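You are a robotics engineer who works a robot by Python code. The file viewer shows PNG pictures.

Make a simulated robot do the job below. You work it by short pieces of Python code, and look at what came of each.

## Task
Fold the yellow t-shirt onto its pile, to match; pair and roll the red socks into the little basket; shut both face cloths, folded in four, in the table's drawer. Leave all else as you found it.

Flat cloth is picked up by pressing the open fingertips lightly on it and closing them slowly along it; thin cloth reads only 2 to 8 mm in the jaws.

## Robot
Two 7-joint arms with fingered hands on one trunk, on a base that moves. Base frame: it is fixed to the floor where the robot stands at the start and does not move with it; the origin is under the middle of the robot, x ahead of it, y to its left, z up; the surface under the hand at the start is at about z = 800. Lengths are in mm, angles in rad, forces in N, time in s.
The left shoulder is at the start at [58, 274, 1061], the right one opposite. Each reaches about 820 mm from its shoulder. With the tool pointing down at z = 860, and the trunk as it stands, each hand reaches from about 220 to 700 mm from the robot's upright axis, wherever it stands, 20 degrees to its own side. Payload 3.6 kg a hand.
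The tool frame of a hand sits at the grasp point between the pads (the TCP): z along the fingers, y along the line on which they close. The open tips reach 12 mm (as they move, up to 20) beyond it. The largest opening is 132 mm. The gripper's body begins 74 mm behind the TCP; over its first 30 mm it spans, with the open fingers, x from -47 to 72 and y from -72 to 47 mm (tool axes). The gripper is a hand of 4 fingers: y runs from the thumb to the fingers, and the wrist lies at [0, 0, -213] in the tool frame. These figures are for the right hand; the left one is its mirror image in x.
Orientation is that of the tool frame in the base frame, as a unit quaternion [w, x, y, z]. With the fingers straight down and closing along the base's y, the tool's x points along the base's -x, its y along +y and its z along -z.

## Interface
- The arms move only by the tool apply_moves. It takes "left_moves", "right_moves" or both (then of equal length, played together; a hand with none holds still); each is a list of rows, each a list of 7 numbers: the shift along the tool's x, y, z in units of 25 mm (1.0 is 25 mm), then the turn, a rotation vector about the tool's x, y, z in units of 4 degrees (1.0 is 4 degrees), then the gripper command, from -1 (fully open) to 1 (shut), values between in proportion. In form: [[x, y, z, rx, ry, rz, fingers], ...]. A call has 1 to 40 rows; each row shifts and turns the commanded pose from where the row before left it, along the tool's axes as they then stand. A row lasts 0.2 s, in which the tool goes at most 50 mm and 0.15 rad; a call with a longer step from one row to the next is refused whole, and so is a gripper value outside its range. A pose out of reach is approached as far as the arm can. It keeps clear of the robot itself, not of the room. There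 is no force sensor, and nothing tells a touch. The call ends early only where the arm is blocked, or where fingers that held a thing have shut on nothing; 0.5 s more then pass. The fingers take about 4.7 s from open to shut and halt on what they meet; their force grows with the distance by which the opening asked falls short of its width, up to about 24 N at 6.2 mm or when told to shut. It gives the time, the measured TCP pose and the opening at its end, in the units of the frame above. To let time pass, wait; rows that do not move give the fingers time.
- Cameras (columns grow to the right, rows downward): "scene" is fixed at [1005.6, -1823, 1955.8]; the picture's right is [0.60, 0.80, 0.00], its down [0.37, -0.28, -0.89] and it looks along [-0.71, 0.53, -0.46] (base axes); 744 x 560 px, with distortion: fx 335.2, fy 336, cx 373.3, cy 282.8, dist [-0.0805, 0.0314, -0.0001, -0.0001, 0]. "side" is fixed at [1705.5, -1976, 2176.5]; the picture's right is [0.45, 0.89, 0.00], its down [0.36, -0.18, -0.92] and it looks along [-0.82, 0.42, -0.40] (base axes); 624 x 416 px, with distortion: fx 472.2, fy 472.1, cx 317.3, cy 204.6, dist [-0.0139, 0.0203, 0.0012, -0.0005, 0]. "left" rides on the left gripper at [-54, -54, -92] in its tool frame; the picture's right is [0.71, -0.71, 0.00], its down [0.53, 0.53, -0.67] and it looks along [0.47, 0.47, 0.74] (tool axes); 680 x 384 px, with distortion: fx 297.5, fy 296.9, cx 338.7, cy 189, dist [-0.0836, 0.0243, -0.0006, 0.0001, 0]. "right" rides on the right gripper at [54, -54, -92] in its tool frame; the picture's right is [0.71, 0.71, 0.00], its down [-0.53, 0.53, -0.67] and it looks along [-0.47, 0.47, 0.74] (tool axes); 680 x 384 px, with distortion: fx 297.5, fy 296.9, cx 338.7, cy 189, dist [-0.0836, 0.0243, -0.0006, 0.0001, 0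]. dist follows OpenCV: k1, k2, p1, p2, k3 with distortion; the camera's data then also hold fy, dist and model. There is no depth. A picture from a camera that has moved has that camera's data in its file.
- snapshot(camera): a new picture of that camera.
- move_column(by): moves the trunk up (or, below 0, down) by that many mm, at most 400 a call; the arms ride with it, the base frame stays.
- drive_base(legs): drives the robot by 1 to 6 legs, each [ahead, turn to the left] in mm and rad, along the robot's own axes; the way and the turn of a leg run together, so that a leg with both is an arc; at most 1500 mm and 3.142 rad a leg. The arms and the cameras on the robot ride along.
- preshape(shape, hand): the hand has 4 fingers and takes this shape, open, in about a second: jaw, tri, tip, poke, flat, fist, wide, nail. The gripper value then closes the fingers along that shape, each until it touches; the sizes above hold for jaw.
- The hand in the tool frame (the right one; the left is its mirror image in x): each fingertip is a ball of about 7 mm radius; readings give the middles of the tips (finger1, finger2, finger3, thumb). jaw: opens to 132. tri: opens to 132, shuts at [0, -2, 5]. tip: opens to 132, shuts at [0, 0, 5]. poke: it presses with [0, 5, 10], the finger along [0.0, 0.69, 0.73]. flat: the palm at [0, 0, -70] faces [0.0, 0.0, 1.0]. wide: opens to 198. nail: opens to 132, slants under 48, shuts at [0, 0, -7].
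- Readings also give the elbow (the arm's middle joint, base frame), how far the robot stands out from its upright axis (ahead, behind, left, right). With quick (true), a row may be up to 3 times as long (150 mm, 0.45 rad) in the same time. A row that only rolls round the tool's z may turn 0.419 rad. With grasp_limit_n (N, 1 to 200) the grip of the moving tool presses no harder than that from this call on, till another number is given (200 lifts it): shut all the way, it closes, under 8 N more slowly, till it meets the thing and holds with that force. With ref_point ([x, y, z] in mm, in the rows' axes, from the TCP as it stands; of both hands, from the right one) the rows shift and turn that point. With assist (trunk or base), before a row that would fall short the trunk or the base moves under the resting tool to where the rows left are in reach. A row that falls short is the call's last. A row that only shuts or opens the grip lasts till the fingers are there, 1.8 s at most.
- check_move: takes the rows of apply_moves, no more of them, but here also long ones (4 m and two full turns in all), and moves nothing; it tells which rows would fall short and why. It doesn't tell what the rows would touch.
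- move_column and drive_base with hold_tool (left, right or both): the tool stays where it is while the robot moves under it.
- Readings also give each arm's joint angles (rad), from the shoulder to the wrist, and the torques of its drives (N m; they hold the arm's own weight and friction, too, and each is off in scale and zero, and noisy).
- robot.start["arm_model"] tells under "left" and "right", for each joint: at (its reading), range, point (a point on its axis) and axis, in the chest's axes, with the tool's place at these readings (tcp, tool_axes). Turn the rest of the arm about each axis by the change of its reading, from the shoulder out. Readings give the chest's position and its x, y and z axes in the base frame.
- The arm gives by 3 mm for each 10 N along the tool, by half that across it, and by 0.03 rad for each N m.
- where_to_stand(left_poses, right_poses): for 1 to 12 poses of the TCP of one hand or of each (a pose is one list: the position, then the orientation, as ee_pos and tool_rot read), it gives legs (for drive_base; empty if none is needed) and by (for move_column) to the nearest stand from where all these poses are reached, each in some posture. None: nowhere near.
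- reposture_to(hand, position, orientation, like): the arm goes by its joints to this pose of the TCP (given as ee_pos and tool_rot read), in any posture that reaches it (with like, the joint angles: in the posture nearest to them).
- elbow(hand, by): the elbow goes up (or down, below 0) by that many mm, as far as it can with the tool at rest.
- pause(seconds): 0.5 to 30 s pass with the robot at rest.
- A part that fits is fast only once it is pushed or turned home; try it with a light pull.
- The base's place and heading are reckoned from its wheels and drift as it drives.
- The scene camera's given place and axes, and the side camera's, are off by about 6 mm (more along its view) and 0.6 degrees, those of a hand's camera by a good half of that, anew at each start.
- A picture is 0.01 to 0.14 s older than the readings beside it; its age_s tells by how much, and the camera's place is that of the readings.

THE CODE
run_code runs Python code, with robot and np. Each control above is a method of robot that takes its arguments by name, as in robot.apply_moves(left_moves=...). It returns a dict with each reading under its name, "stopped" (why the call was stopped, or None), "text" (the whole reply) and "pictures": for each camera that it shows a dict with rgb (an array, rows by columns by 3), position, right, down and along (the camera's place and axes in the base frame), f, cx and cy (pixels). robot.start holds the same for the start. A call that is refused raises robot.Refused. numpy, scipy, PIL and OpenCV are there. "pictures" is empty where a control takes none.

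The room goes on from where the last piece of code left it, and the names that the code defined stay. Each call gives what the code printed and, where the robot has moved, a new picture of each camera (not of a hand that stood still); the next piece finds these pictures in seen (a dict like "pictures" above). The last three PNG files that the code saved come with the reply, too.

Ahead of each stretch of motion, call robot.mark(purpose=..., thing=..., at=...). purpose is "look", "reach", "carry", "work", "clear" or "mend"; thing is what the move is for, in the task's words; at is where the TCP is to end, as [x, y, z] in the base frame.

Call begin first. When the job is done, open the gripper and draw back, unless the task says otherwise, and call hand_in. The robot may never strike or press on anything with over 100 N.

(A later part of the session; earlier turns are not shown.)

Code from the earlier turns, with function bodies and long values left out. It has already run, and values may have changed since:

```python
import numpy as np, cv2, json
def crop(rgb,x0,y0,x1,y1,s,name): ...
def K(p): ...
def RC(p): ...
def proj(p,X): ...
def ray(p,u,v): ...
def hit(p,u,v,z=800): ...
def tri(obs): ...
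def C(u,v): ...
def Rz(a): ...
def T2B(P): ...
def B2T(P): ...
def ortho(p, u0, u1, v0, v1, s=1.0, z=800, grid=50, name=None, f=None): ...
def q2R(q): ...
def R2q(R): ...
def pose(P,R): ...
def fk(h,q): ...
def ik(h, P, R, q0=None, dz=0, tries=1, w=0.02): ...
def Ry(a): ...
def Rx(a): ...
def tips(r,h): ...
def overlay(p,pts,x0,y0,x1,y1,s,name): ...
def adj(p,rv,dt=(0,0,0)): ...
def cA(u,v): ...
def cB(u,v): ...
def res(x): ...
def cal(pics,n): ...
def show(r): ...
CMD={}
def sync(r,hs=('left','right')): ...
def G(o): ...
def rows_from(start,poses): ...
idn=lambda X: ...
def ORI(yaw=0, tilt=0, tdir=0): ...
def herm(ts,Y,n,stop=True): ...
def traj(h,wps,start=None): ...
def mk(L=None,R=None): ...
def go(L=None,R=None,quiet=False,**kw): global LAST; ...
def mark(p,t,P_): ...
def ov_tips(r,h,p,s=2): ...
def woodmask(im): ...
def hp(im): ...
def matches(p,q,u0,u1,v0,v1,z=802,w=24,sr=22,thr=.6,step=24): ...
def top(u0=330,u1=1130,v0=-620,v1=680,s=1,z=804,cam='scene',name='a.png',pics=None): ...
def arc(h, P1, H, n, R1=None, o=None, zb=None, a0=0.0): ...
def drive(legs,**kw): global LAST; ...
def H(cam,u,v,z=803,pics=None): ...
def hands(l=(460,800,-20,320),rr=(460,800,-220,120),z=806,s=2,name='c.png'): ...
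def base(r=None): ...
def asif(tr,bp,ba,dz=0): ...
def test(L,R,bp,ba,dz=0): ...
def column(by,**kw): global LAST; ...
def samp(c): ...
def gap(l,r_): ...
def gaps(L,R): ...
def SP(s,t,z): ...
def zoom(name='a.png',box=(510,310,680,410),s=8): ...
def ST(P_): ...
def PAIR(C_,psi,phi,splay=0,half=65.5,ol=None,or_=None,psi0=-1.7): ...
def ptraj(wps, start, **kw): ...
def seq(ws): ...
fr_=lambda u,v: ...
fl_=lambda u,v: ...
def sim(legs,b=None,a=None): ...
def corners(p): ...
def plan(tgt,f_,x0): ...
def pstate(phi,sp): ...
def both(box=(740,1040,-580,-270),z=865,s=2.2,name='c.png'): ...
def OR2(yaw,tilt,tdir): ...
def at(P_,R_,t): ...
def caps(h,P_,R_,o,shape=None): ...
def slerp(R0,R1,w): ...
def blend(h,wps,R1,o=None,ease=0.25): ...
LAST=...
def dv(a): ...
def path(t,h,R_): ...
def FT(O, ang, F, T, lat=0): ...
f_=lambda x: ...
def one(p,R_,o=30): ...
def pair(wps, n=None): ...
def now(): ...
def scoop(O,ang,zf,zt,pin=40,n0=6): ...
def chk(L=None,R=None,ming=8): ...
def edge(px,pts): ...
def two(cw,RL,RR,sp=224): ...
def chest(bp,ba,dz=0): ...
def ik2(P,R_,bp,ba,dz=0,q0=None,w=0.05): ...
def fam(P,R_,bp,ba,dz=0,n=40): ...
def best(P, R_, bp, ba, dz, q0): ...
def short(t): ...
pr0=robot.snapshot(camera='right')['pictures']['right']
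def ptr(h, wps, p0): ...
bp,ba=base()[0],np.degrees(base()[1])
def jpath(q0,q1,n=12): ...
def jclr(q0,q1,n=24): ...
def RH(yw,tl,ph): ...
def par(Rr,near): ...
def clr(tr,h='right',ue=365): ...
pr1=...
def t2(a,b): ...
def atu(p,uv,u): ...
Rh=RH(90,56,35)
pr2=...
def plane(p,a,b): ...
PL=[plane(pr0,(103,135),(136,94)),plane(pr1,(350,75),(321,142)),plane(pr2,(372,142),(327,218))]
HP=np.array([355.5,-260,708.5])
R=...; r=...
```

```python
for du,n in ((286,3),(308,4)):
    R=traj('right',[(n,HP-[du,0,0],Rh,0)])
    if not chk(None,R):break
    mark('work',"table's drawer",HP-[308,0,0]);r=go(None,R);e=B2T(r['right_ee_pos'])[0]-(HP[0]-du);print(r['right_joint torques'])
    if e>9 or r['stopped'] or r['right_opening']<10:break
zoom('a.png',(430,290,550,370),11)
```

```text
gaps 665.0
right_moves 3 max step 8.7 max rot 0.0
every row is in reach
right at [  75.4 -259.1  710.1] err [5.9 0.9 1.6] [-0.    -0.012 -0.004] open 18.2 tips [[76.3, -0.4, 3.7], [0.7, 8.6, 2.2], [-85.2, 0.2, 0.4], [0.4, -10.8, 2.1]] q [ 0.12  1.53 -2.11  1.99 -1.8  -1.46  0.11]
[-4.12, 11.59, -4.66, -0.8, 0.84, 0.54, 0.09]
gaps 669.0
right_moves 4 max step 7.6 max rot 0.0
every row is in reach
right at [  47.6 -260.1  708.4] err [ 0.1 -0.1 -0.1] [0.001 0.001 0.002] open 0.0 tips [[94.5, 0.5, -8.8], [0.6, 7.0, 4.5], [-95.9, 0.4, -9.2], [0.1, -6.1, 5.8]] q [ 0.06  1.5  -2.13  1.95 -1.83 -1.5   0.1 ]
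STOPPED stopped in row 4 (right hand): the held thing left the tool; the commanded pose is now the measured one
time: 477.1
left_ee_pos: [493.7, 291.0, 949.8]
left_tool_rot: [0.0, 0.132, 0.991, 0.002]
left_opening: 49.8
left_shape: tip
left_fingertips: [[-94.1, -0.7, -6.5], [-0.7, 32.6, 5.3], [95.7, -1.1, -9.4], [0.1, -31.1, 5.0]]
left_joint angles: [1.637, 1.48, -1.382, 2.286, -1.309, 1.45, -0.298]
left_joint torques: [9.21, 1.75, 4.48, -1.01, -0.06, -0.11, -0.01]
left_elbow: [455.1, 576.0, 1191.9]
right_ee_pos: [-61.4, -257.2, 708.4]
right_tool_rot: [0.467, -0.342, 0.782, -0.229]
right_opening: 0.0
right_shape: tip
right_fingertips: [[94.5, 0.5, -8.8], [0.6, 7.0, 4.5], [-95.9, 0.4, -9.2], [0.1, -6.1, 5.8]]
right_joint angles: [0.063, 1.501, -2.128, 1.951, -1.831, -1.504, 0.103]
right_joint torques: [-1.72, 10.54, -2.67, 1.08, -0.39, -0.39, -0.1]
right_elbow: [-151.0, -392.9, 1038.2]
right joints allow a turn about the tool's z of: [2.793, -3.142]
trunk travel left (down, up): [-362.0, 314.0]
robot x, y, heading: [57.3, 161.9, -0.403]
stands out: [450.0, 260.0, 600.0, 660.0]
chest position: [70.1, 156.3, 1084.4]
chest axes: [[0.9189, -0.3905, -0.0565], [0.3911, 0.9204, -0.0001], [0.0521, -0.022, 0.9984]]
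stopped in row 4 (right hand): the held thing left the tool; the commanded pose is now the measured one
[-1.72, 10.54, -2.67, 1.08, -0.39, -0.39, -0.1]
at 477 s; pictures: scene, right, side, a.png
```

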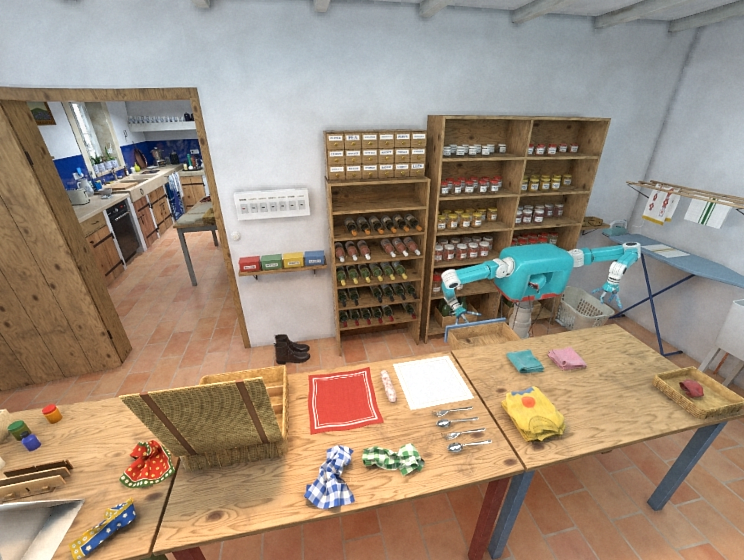

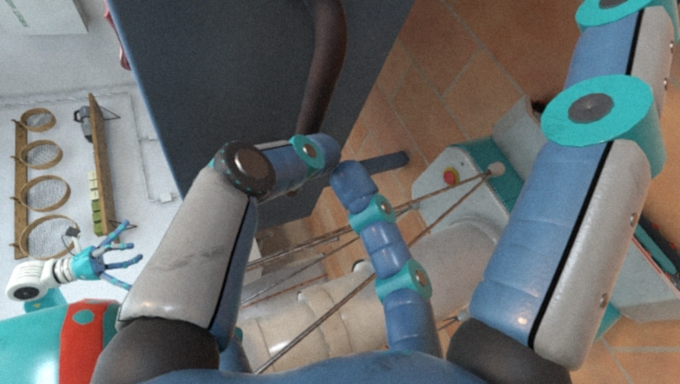

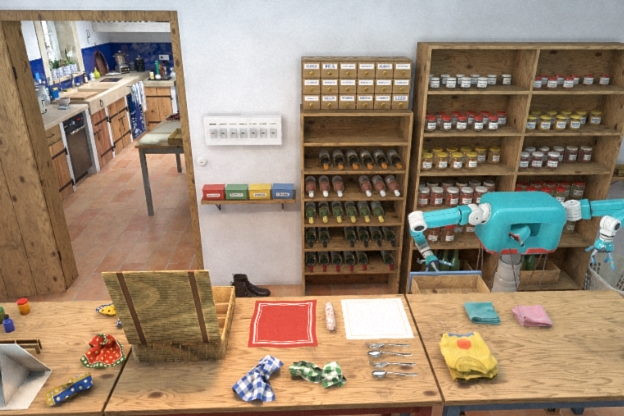

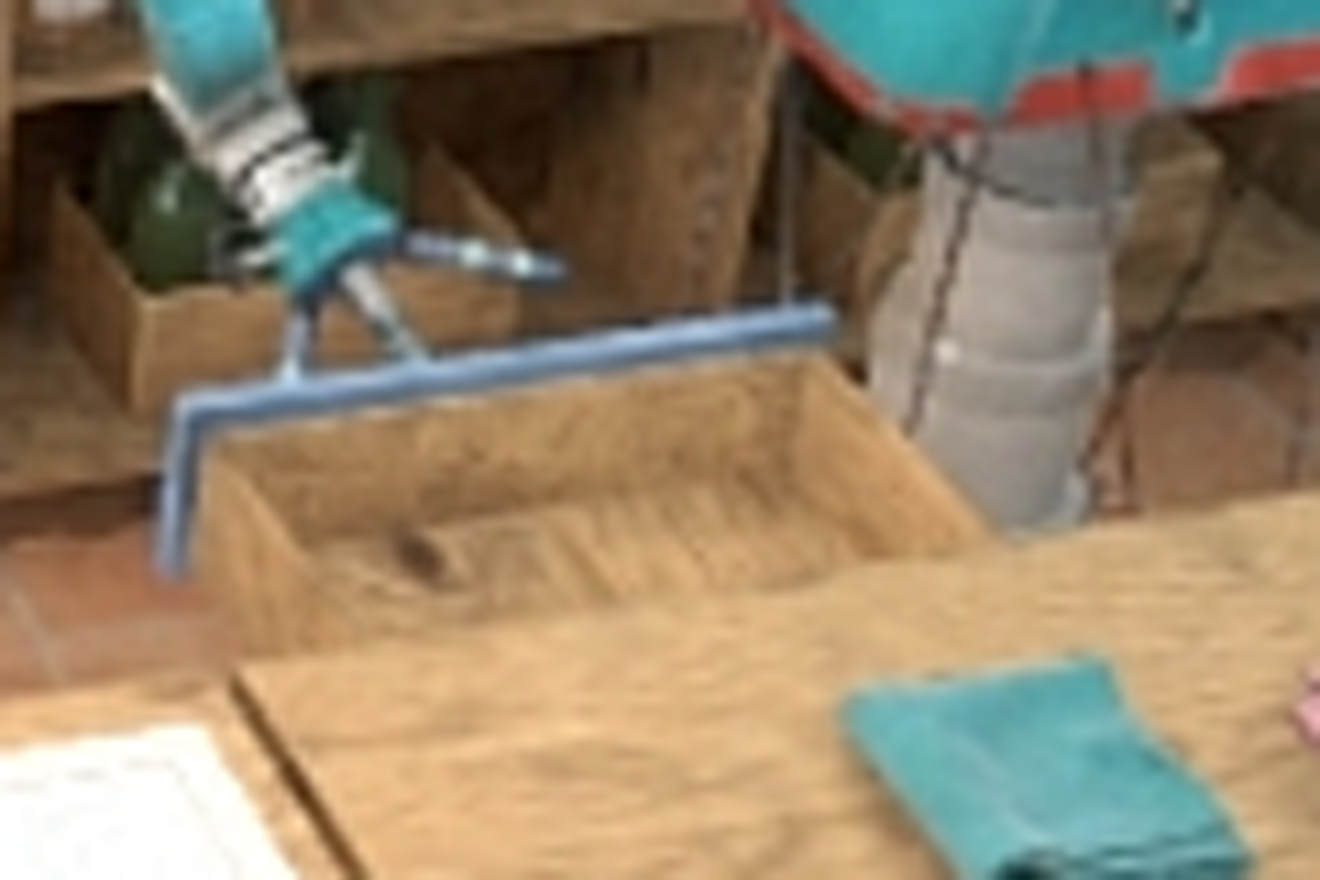

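```python
sync(LAST,('right',));CMD['right'][2]=0
p0=par(CMD['right'][1],90);print(p0)
def dclr(tr,h='right'):
    # clearance to the open drawer taken as a solid block, and to its handle
    o=[]
    for P,Rw,oo in tr:
        cs=caps(h,P,Rw,oo,'tip');pp=np.array([[*(a+(b-a)*s),rr] for a,b,rr in cs for s in (0,.5,1)])
        def bx(lo,hi):return (np.linalg.norm(np.maximum(0,np.maximum(np.array(lo)-pp[:,:3],pp[:,:3]-np.array(hi))),axis=1)-pp[:,3]).min()
        o.append(min(bx((105,-465,655),(370,-55,767)),bx((70,-316,705),(105,-205,717))))
    return np.round(o).astype(int)
R=ptr('right',[(5,(40,-290,775),(68,54,28),10),(12,(105,-375,860),(45,25,25),25),(18,(215,-380,885),(28,6,25),35)],p0)
R2=ptr('right',[(5,(40,-290,775),(68,54,28),10),(12,(105,-375,860),(45,25,25),25),(18,(215,-380,885),(28,6,25),35),(30,(555,-285,875),(-4,12,86),45)],p0)
t=short(test(None,R2,bp,ba));print(t,dclr(R))
if t=='OK' and dclr(R).min()>8 and chk(None,R):
    mark('reach','teal face cloth',(555,-285,875));r=go(None,R)
    pr3=robot.snapshot(camera='right')['pictures']['right'];ortho(pr3,60,480,-520,0,2.4,z=675,name='a.png');crop(pr3['rgb'],0,0,680,384,2,'b.png')
```

```text
(np.float64(71.04338023545311), np.float64(62.71556361736129), np.float64(21.3000196133362))
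row 13, 14, 15, 16, 17, 18, 19, 21, 22, 23, 24, 25, 26, 27, 28, 29 (row 13: joint 2 at its end; short by 6.0 mm and 0.03 [  5  11  24  38  45  47  49  52  59  67  72  77  80  81  86  94 102 104]
at 477 s; pictures: scene, side
```

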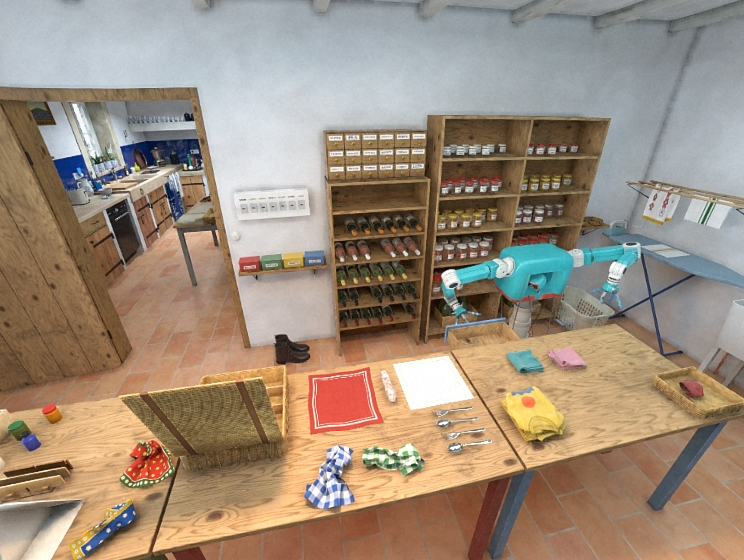

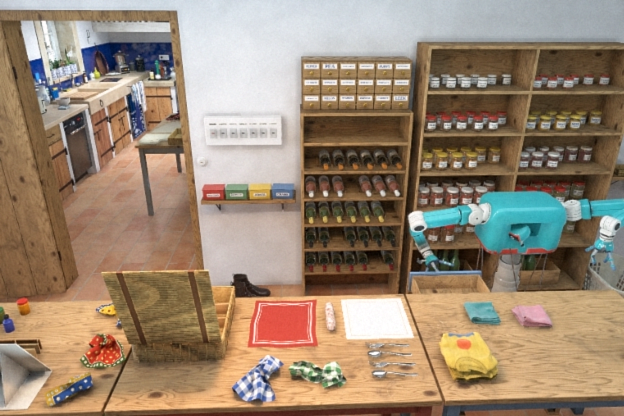

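```python
C_=[]
for yf in (0,180):
  for (v1,z1,tl1),(u2,v2,z2,tl2,td2) in [((-320,820,50),(250,-330,840,35,25)),((-320,820,45),(250,-330,830,20,25)),((-350,820,50),(250,-370,840,35,40)),((-300,820,45),(260,-300,835,25,0)),((-350,815,40),(240,-370,825,15,40)),((-320,825,55),(280,-320,860,45,25))]:
    ya=lambda s:71+(yf-71)*s
    w=[(5,(42,-280,770),(ya(.08),58,24),10),(11,(115,v1,z1),(ya(.3),tl1,25),25),(18,(u2,v2,z2),(ya(.6),tl2,td2),35),(30,(555,-285,875),(yf-4,12,86),45)]
    R2=ptr('right',w,p0);t=short(test(None,R2,bp,ba));C_.append(w);print(len(C_)-1,yf,t[:110],dclr(R2)[2:].min(),clr(R2,ue=368).min())
```

```text
0 0 row 23, 24, 25, 26, 27, 28, 29, 30 (row 23: joint 2, 7 at its end; short by 36.0 mm and 0.087 rad; another pos -4 36
1 0 row 21, 22, 23, 24, 25, 26, 27, 28, 29, 30 (row 21: joint 2, 7 at its end; short by 28.0 mm and 0.052 rad; ano 4 27
2 0 row 22, 23, 24, 25, 26, 27, 28, 29, 30 (row 22: joint 2, 7 at its end; short by 11.0 mm and 0.017 rad; another -5 33
3 0 row 16, 17, 29, 30 (row 16: joint 2, 4 at its end; short by 22.0 mm and 0.07 rad; another posture of the arm r 5 34
4 0 row 20, 21, 22, 23, 24, 25, 26, 27, 28, 29, 30 (row 20: joint 2, 7 at its end; short by 8.0 mm and 0.017 rad;  8 22
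5 0 row 23, 24, 25, 26, 27, 28, 29, 30 (row 23: joint 2, 7 at its end; short by 17.0 mm and 0.052 rad; another pos -6 31
6 180 row 24, 25, 26, 27, 28, 29, 30 (row 24: joint 2, 5 at its end; short by 25.0 mm and 0.07 rad; another posture  13 30
7 180 row 22, 23, 24, 25, 26, 27, 28, 30 (row 22: joint 2, 5 at its end; short by 35.0 mm and 0.07 rad; another post 16 25
8 180 row 24, 25, 26, 27, 28, 29, 30 (row 24: joint 2, 5 at its end; short by 14.0 mm and 0.035 rad; another posture 13 29
9 180 row 16, 28, 29, 30 (row 16: joint 2, 4 at its end; short by 22.0 mm and 0.122 rad; another posture of the arm  15 29
10 180 row 21, 22, 23, 24, 25, 26, 27, 28, 30 (row 21: joint 2, 5 at its end; short by 12.0 mm and 0.017 rad; another 14 26
11 180 row 24, 25, 26, 27, 28, 29, 30 (row 24: joint 2, 5 at its end; short by 5.0 mm and 0.017 rad; another posture  13 40
at 477 s; pictures: scene, side
```

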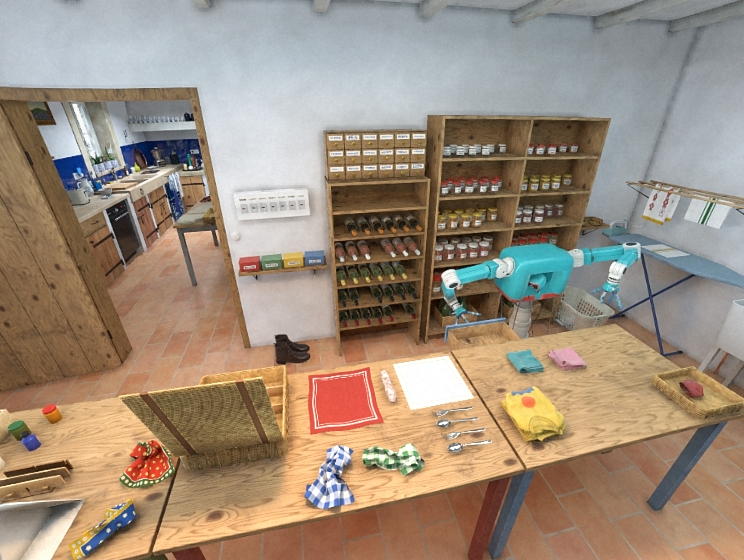

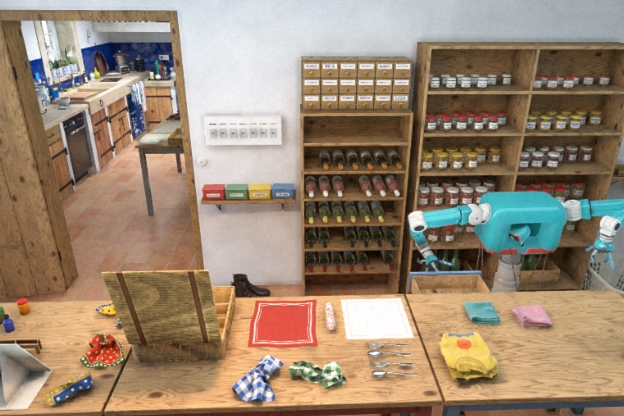

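```python
C_=[]
for yf in (0,):
  for (v1,z1,tl1,td1),(u2,v2,z2,tl2,td2),(u3,v3,z3,tl3,td3) in [
     ((-330,825,55,10),(290,-340,850,48,-20),(450,-310,875,25,-25)),
     ((-330,825,55,0),(280,-370,840,40,-35),(450,-320,870,20,-35)),
     ((-350,825,50,0),(260,-400,830,35,-30),(440,-340,865,15,-30)),
     ((-320,825,58,20),(300,-300,850,55,5),(470,-290,880,35,-10)),
     ((-320,830,58,25),(300,-250,850,45,35),(430,-200,880,18,30)),
     ((-320,830,58,30),(280,-280,845,45,50),(420,-230,875,20,60)),
     ((-340,830,55,35),(250,-330,835,35,70),(420,-280,870,15,80)),
     ((-340,825,50,35),(220,-330,815,20,70),(400,-280,865,8,80))]:
    ya=lambda s:71+(yf-71)*s
    w=[(5,(42,-280,772),(ya(.05),59,22),10),(11,(112,v1,z1),(ya(.15),tl1,td1),25),(18,(u2,v2,z2),(ya(.45),tl2,td2),35),(24,(u3,v3,z3),(ya(.75),tl3,td3),40),(31,(555,-285,875),(yf-4,12,86),45)]
    R2=ptr('right',w,p0);ex=[(np.array(P,float),Ro,30) for P,Ro in (((555,-275,820),ORI(yf,12,90)),((500,-260,950),ORI(yf,0,0)),((270,-230,900),ORI(yf,0,0)),((255,-240,700),ORI(yf,15,90)),((260,-240,830),ORI(yf,0,0)),((420,-100,900),ORI(yf,0,0)),((590,55,820),ORI(yf,12,270)))]
    t=short(test(None,R2+ex,bp,ba));C_.append(w);print(len(C_)-1,yf,t[:120],dclr(R2)[2:].min(),clr(R2,ue=368).min())
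```

```text
0 0 row 16, 17, 18, 19 (row 16: joint 2, 4 at its end; short by 22.0 mm and 0.07 rad; another posture of the arm reaches the 12 38
1 0 row 15, 16, 17, 18, 19, 20 (row 15: joint 2, 4 at its end; short by 21.0 mm and 0.07 rad; another posture of the arm rea 23 30
2 0 row 28, 29, 30, 31, 32, 33, 35, 37, 38 (row 28: joint 1, 2 at its end; short by 22.0 mm and 0.087 rad; another posture o 23 30
3 0 OK -5 18
4 0 row 22, 23, 24, 25, 26, 27, 28, 29, 30, 31, 32, 33, 34, 35, 36, 37, 38 (row 22: joint 2, 7 at its end; short by 9.0 mm a -6 46
5 0 row 22, 23, 24, 25, 26, 27, 28, 29, 30, 31, 32, 33, 34, 35, 36, 37, 38 (row 22: joint 2, 7 at its end; short by 14.0 mm  -9 41
6 0 row 21, 22, 23, 24, 25, 26, 27, 28, 29, 30, 31, 32, 33, 34, 35, 36, 37, 38 (row 21: joint 2, 7 at its end; short by 18.0 -9 34
7 0 row 20, 21, 22, 23, 24, 25, 26, 27, 28, 29, 30, 31, 32, 33, 34, 35, 36, 37, 38 (row 20: joint 2, 5, 7 at its end; short  -4 33
at 477 s; pictures: scene, side
```

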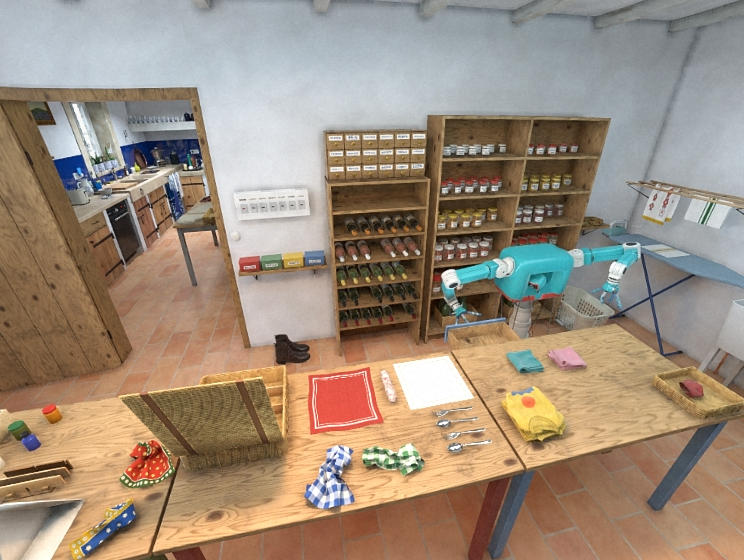

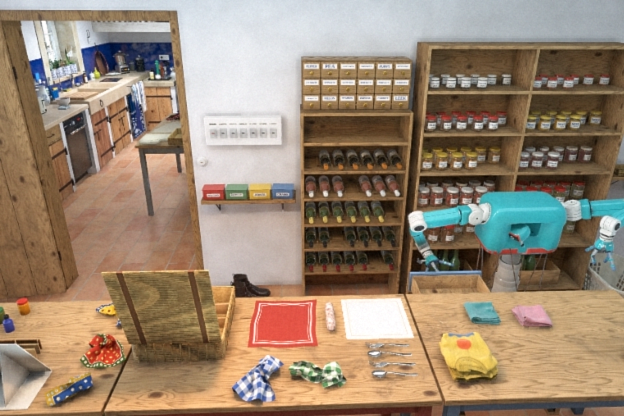

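```python
for dz_,y1,y2 in ((10,80,65),(15,80,60),(20,78,55),(5,82,70)):
    w=[(5,(42,-278,775),(74,60,20),10),(11,(108,-320,825+dz_),(y1,58,15),25),(18,(300,-305,850+dz_*.5),(y2,54,3),35),(25,(470,-290,890),(35,33,-10),40),(33,(555,-285,875),(-4,12,86),45)]
    R2=ptr('right',w,p0);t=short(test(None,R2+ex,bp,ba));print(dz_,t,dclr(R2),clr(R2,ue=368).min())
    if t=='OK' and dclr(R2)[1:].min()>=9:break
if t=='OK' and dclr(R2)[1:].min()>=9 and chk(None,R2):
    mark('reach','teal face cloth',(555,-285,875));r=go(None,R2[:14]);REST=R2[14:]
    pr3=robot.snapshot(camera='right')['pictures']['right'];ortho(pr3,60,480,-520,0,2.4,z=675,name='a.png');crop(pr3['rgb'],0,0,680,384,2,'b.png')
```

```text
10 OK [  5  11  23  36  45  46  48  38  29  25  29  33  36  39  41  42  45  47
  50  55  62  69  75  82  88  91  96 101 108 116 124 131 137] 36
gaps 620.0
right_moves 33 max step 31.6 max rot 0.135
every row is in reach
right at [ 180.2 -316.6  845. ] err [ 0.3 -0.9  0.4] [0.001 0.002 0.001] open 30.8 tips [[96.2, -0.1, -8.6], [-0.8, 21.3, 4.0], [-92.3, 0.7, -6.2], [-0.4, -22.5, 5.1]] q [ 0.24  2.24 -1.83  2.42 -1.7  -0.98  0.22]
at 480 s; pictures: scene, right, side, a.png, b.png
```

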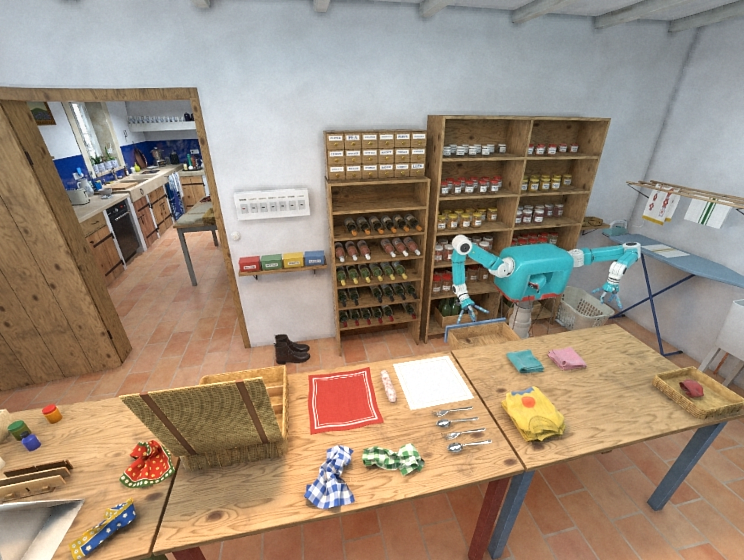

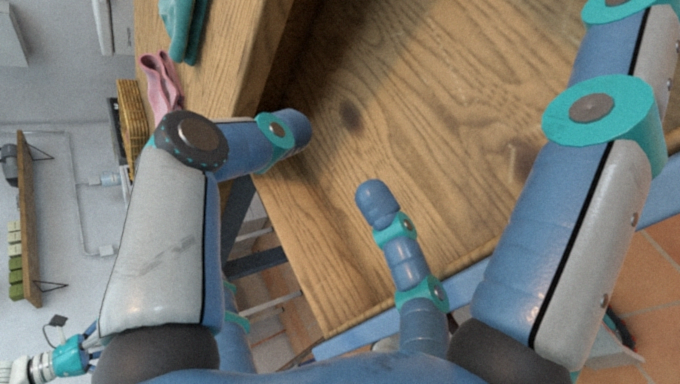

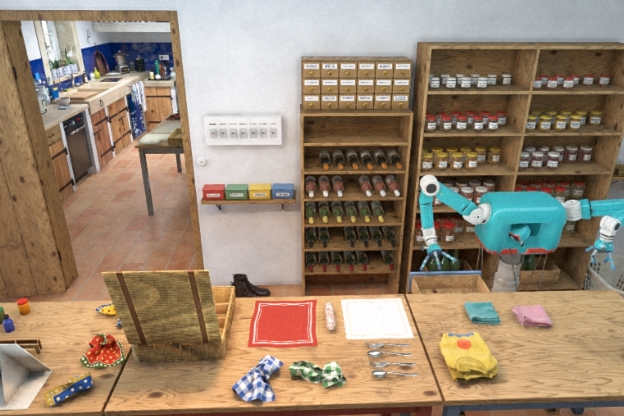

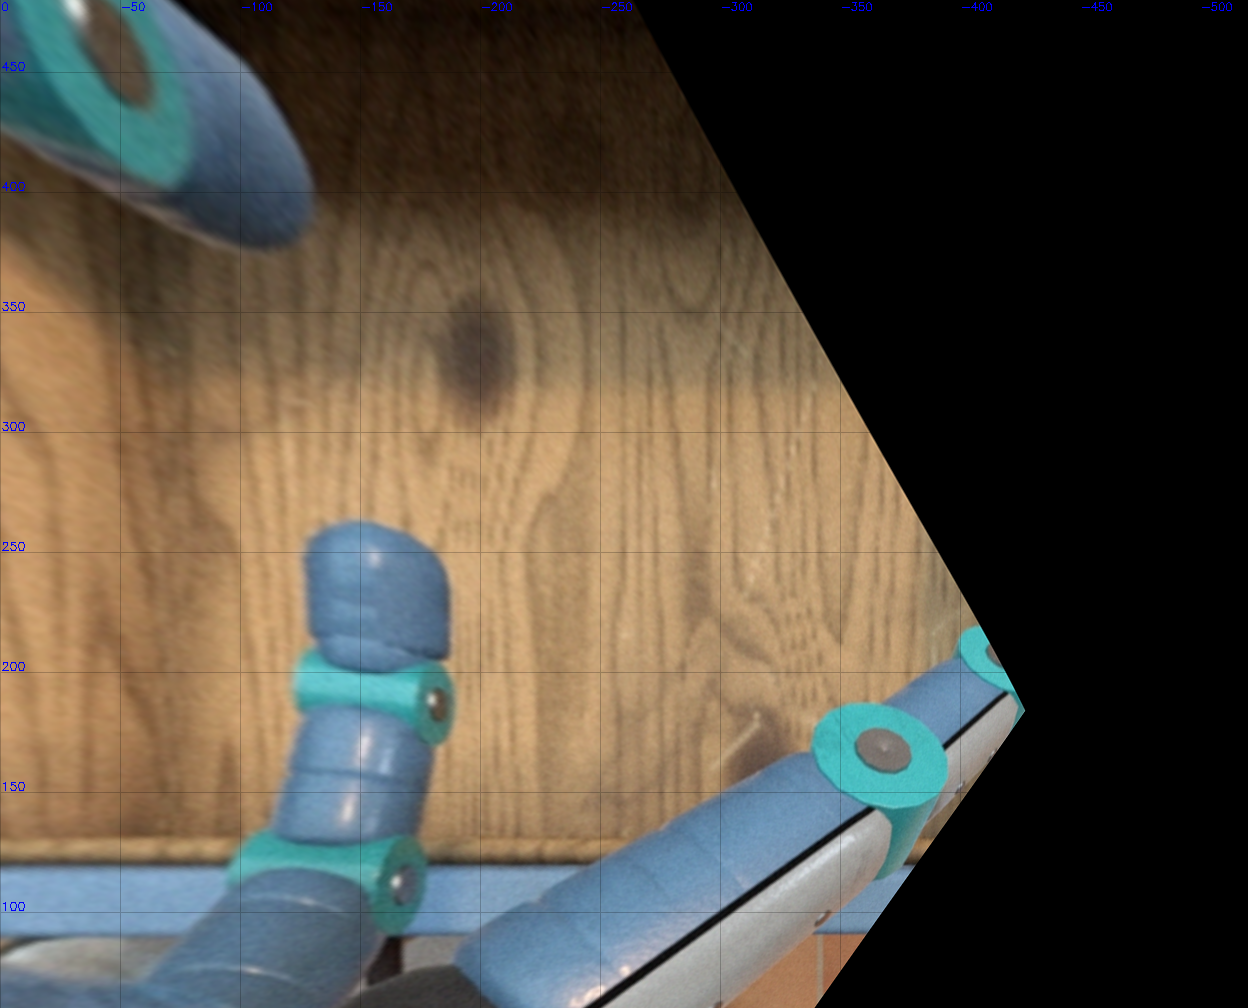

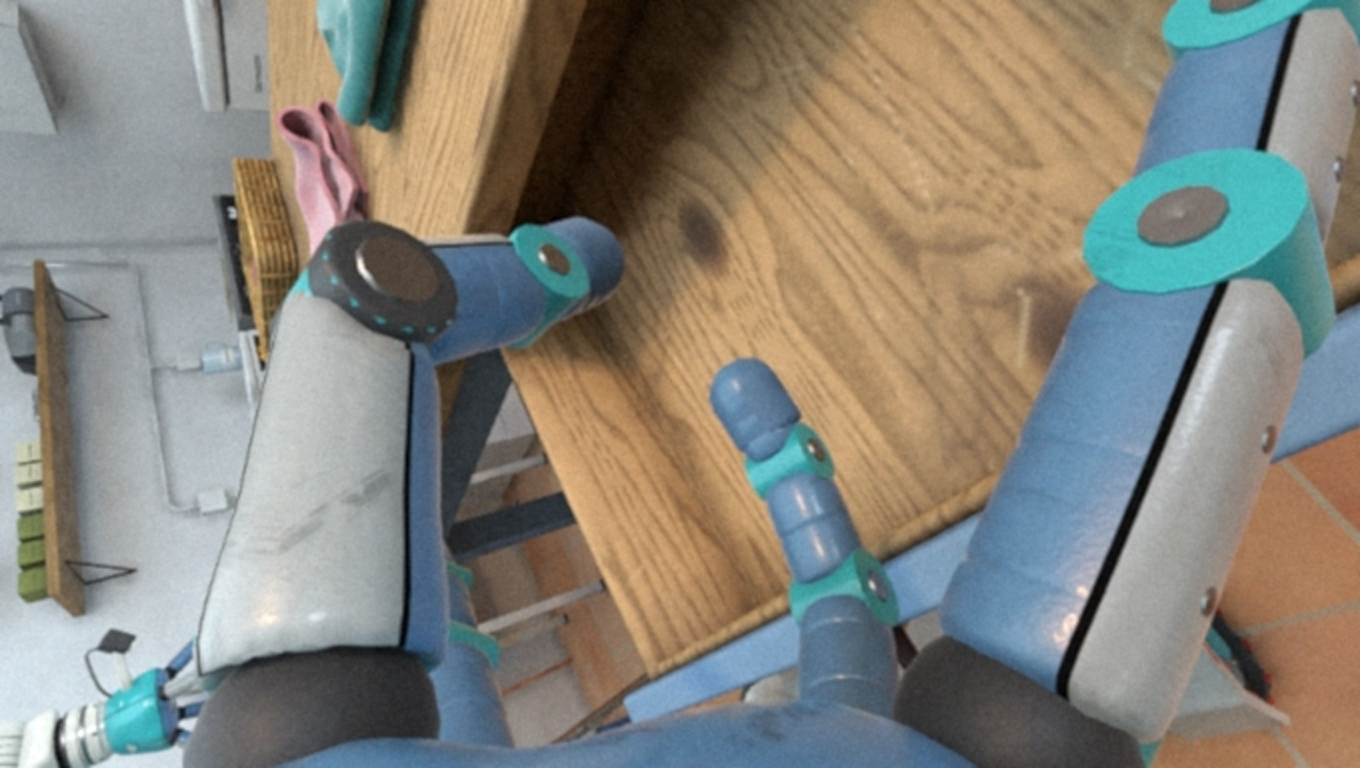

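```python
print(short(test(None,REST+ex,bp,ba)))
if chk(None,REST):
    r=go(None,REST)
    pr4=robot.snapshot(camera='right')['pictures']['right'];ortho(pr4,430,690,-360,-100,4,z=812,name='a.png');crop(pr4['rgb'],0,0,680,384,2,'b.png')
sc=cal({'scene':robot.snapshot(camera='scene')['pictures']['scene']},'scene')
print('knot',t2((sc,(467.7,340)),(pr3,(523,161))))
```

```text
OK
gaps 620.0
right_moves 19 max step 31.6 max rot 0.135
every row is in reach
right at [ 555.5 -284.5  874.6] err [ 0.5  0.5 -0.4] [ 0.003  0.001 -0.   ] open 45.1 tips [[96.2, -0.1, -8.6], [1.0, 28.8, 4.8], [-92.3, 0.7, -6.2], [0.1, -29.1, 4.7]] q [ 1.08  1.07 -0.71  0.99  1.51 -1.67 -1.39]
knot (array([ 164.8, -321. ,  673.3]), 6.5)
at 485 s; pictures: scene, right, side, a.png, b.png
```

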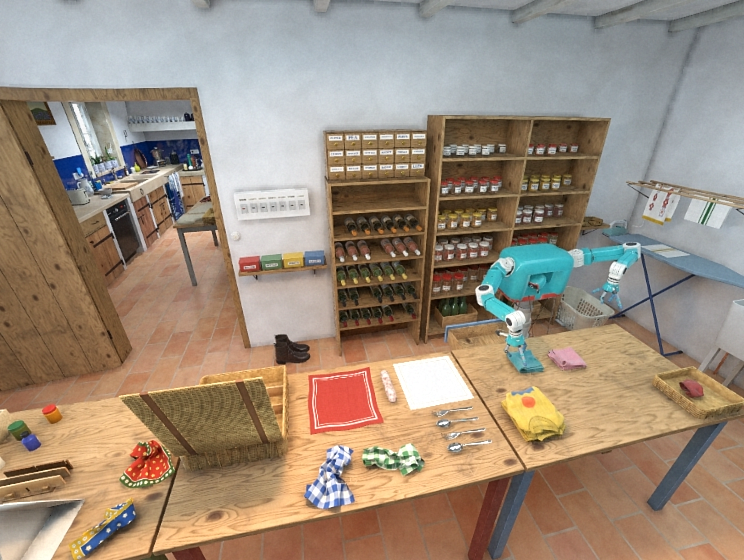

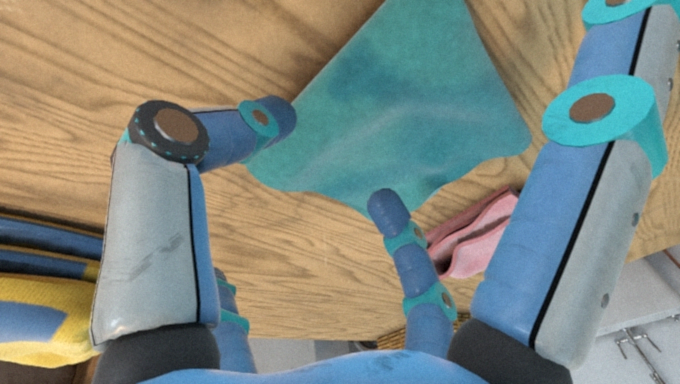

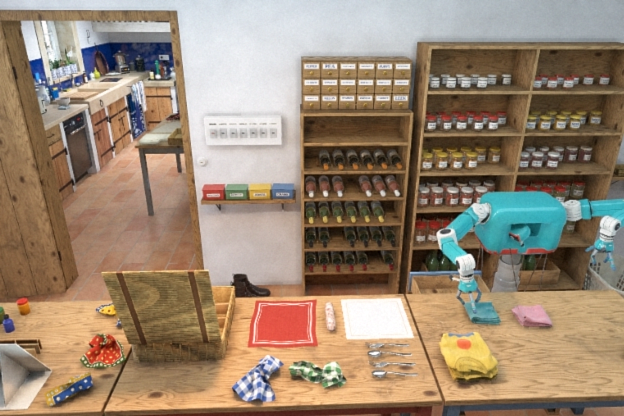

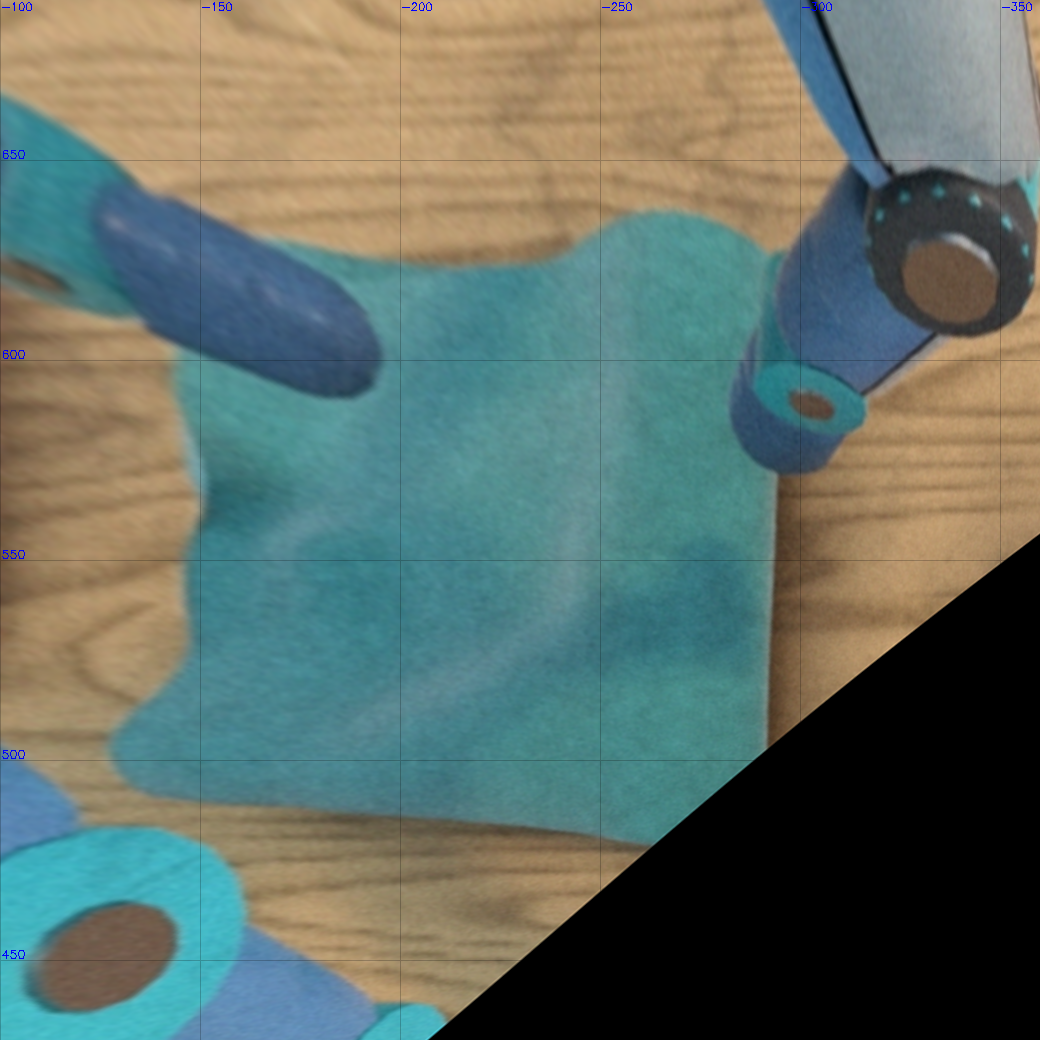

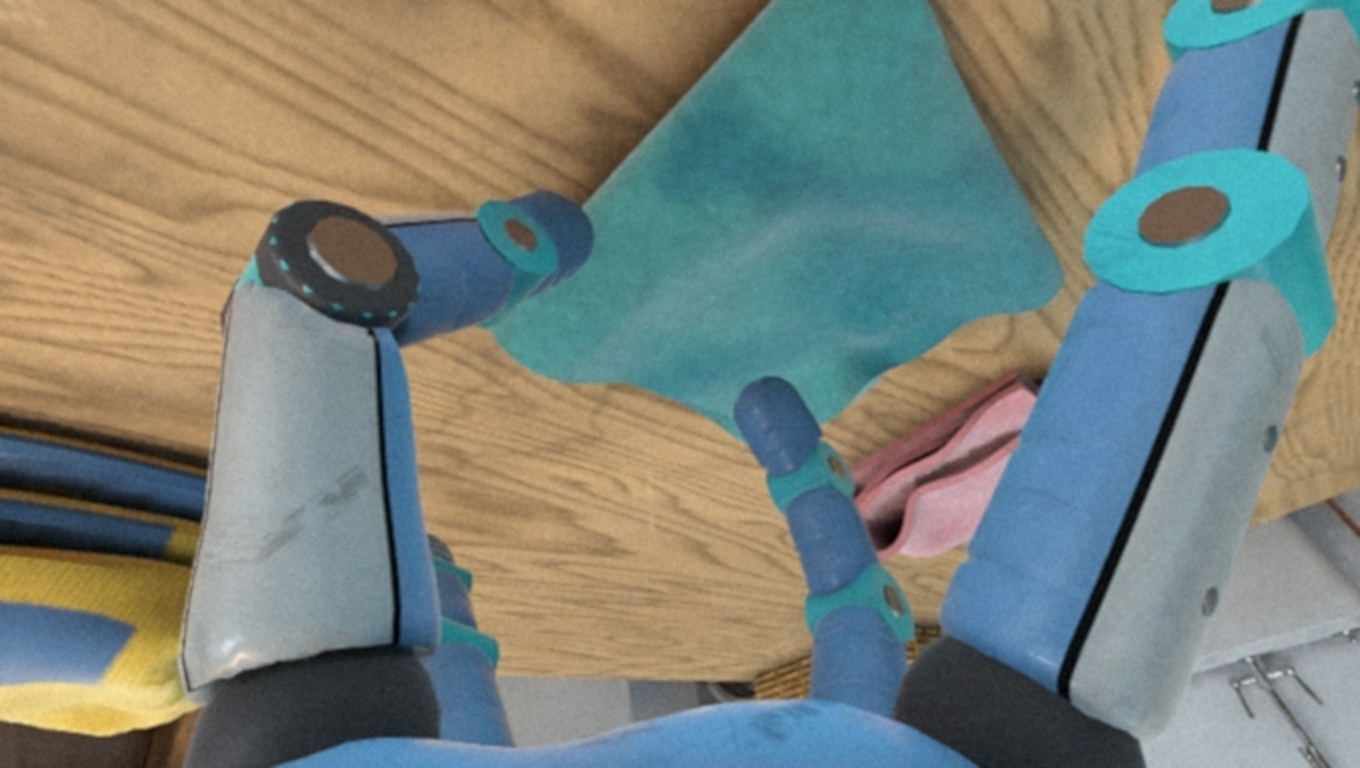

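```python
def TF(O,ang,T,F):
    # thumb behind, finger ahead
    p,R_,o=FT(O,ang,T,F);return p,R_@Rz(np.pi),o
O=(551,-294);A=88
w=[(3,*TF(O,A,(-15,826),(46,840))),(7,*TF(O,A,(-15,804),(46,815))),(8,None,None,None),(12,*TF(O,A,(8,804.5),(46,815))),(15,*TF(O,A,(22,811),(46,817))),(19,*TF(O,A,(32,814),(45,818))[:2],0),(21,None,None,0)]
R=traj('right',w)
if chk(None,R):
    mark('reach','teal face cloth',R[-1][0]);r=go(None,R,grasp_limit_n=20)
    zoom('a.png',(480,310,590,390),11);p=robot.snapshot(camera='right')['pictures']['right'];crop(p['rgb'],120,0,600,340,2.6,'b.png')
```

```text
gaps 654.0
right_moves 21 max step 16.4 max rot 0.031
every row is in reach
right at [ 552.7 -257.4  820.6] err [ 0.4 -0.4 -0.2] [-0.002 -0.002 -0.003] open 17.9 tips [[75.5, 0.4, 1.7], [-0.4, 6.5, 1.1], [-80.6, 0.1, 2.1], [0.0, -11.4, 2.9]] q [ 1.    1.02 -0.72  1.01  1.57 -1.56 -1.42]
at 489 s; pictures: scene, right, side, a.png, b.png
```

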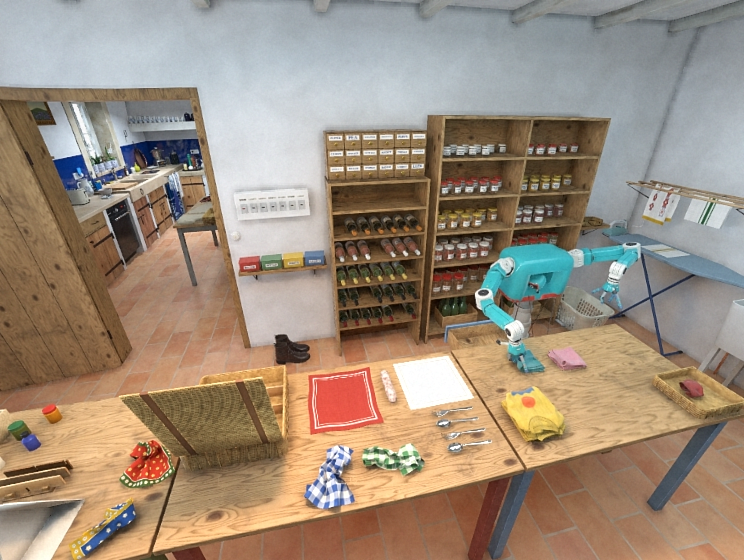

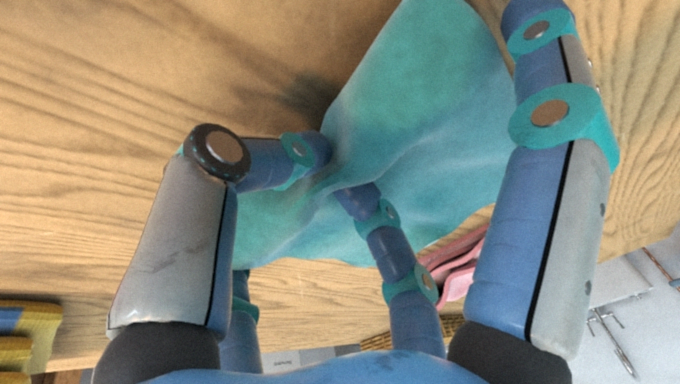

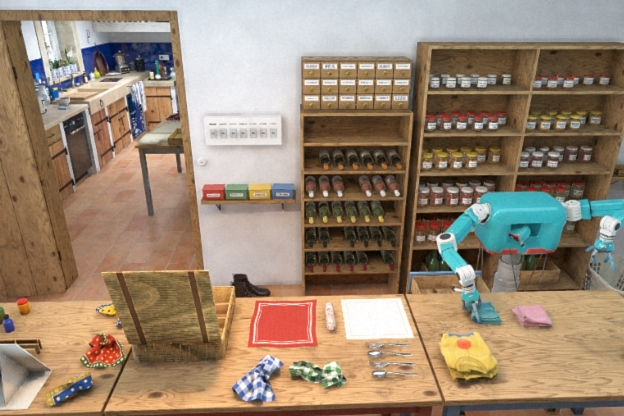

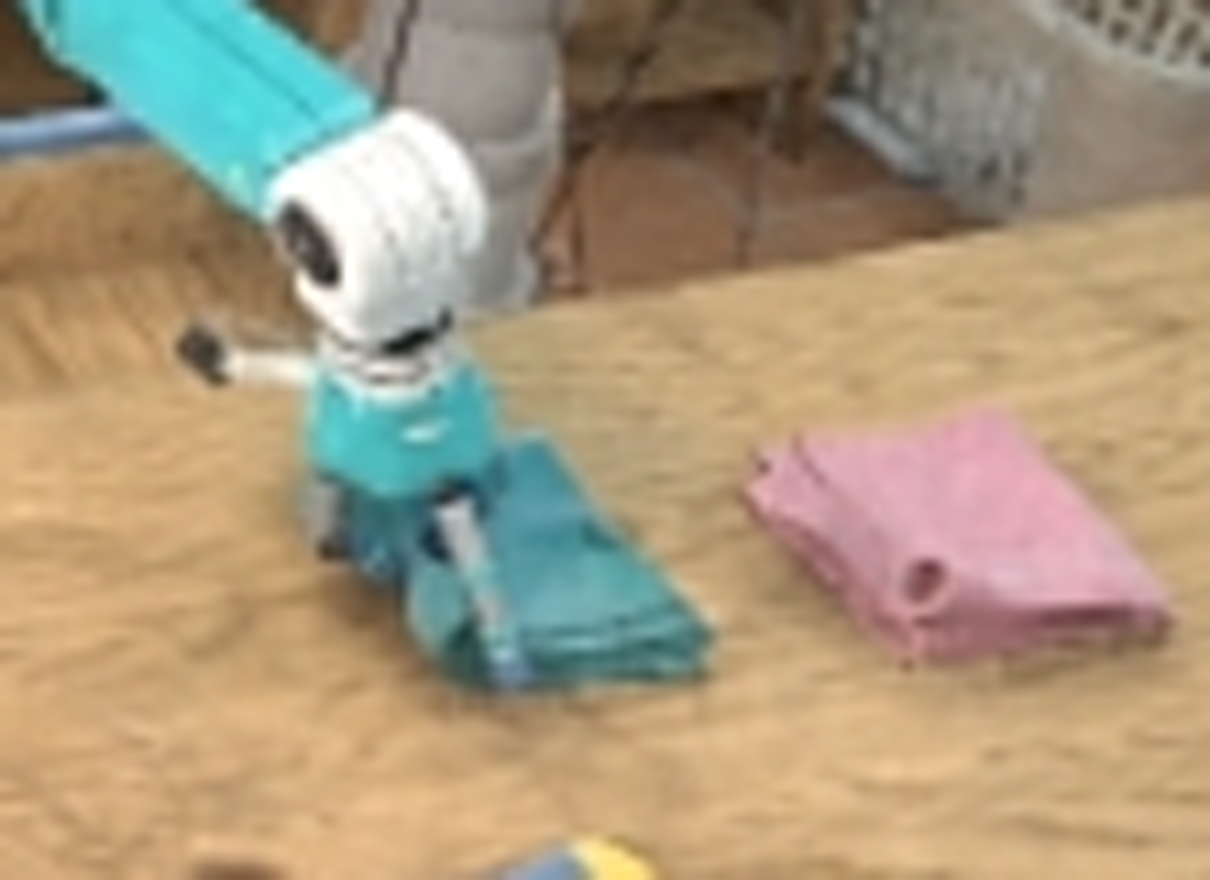

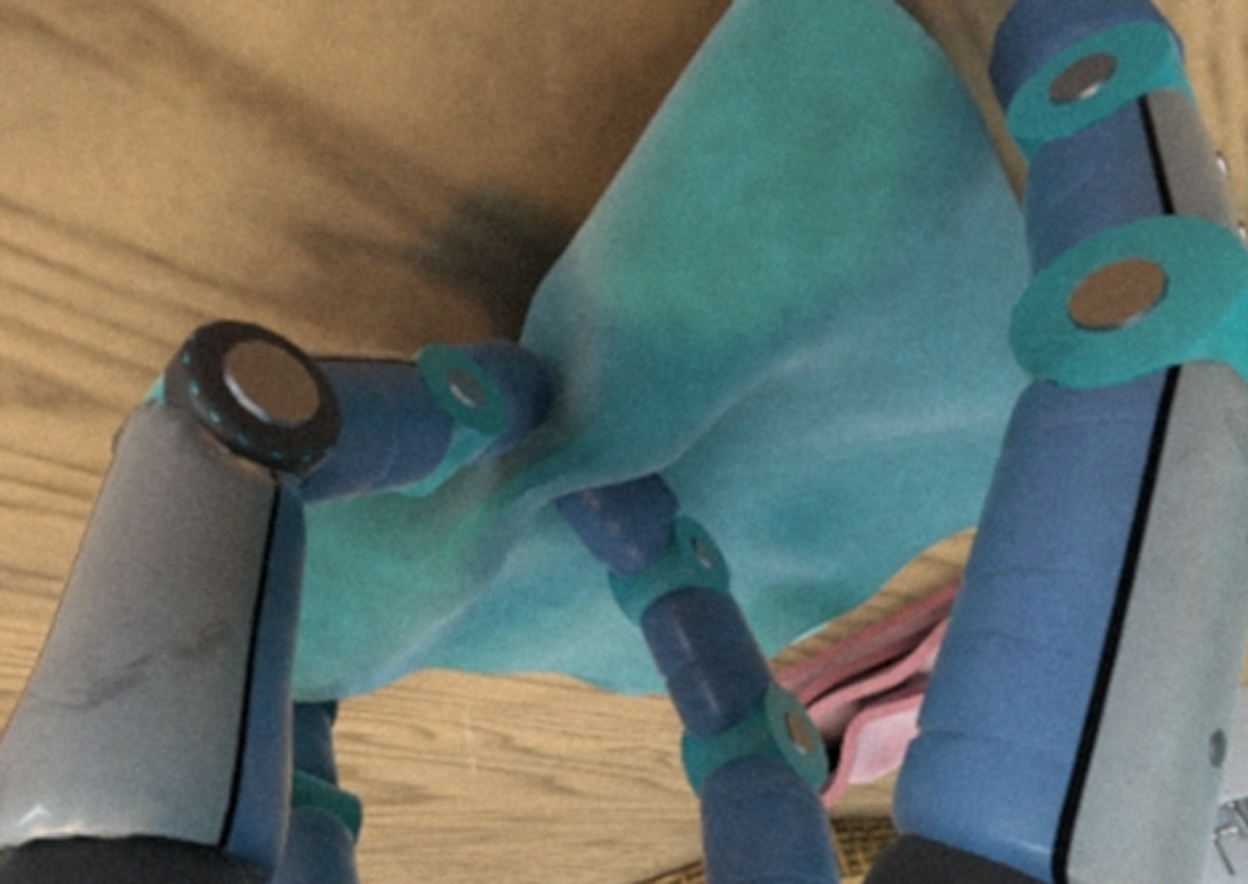

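```python
for z in (745,755,765):print(z,'front corner',B2T(hit(pr3,313,347,z)).round(),'rim',[B2T(hit(pr3,*uv,z)).round().tolist() for uv in ((252,177),(325,336),(259,177),(332,333))])
R=blend('right',[(4,(550,-248,862)),(11,(515,-228,940))],ORI(-2,18,88))
if chk(None,R):
    mark('carry','teal face cloth',(252,-235,695));r=go(None,R)
    zoom('a.png',(480,290,590,390),9);p=robot.snapshot(camera='right')['pictures']['right'];crop(p['rgb'],120,0,600,340,2.6,'b.png');s=robot.snapshot(camera='side')['pictures']['side'];crop(s['rgb'],430,255,540,335,10,'c.png')
```

```text
745 front corner [123.  18. 745.] rim [[381.0, -28.0, 745.0], [128.0, -31.0, 745.0], [364.0, -50.0, 745.0], [127.0, -52.0, 745.0]]
755 front corner [123.  -6. 755.] rim [[367.0, -49.0, 755.0], [128.0, -52.0, 755.0], [351.0, -70.0, 755.0], [128.0, -72.0, 755.0]]
765 front corner [124. -31. 765.] rim [[352.0, -71.0, 765.0], [129.0, -74.0, 765.0], [337.0, -90.0, 765.0], [128.0, -92.0, 765.0]]
gaps 598.0
right_moves 11 max step 16.7 max rot 0.002
every row is in reach
right at [ 515.8 -228.5  940.3] err [ 0.8 -0.5  0.3] [-0.002  0.004 -0.   ] open 17.6 tips [[75.5, 0.4, 1.7], [-0.4, 6.5, 1.1], [-80.6, 0.1, 2.1], [0.0, -11.4, 2.9]] q [ 1.05  1.18 -0.61  1.33  1.68 -1.74 -1.16]
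at 492 s; pictures: scene, right, side, a.png, b.png, c.png
```

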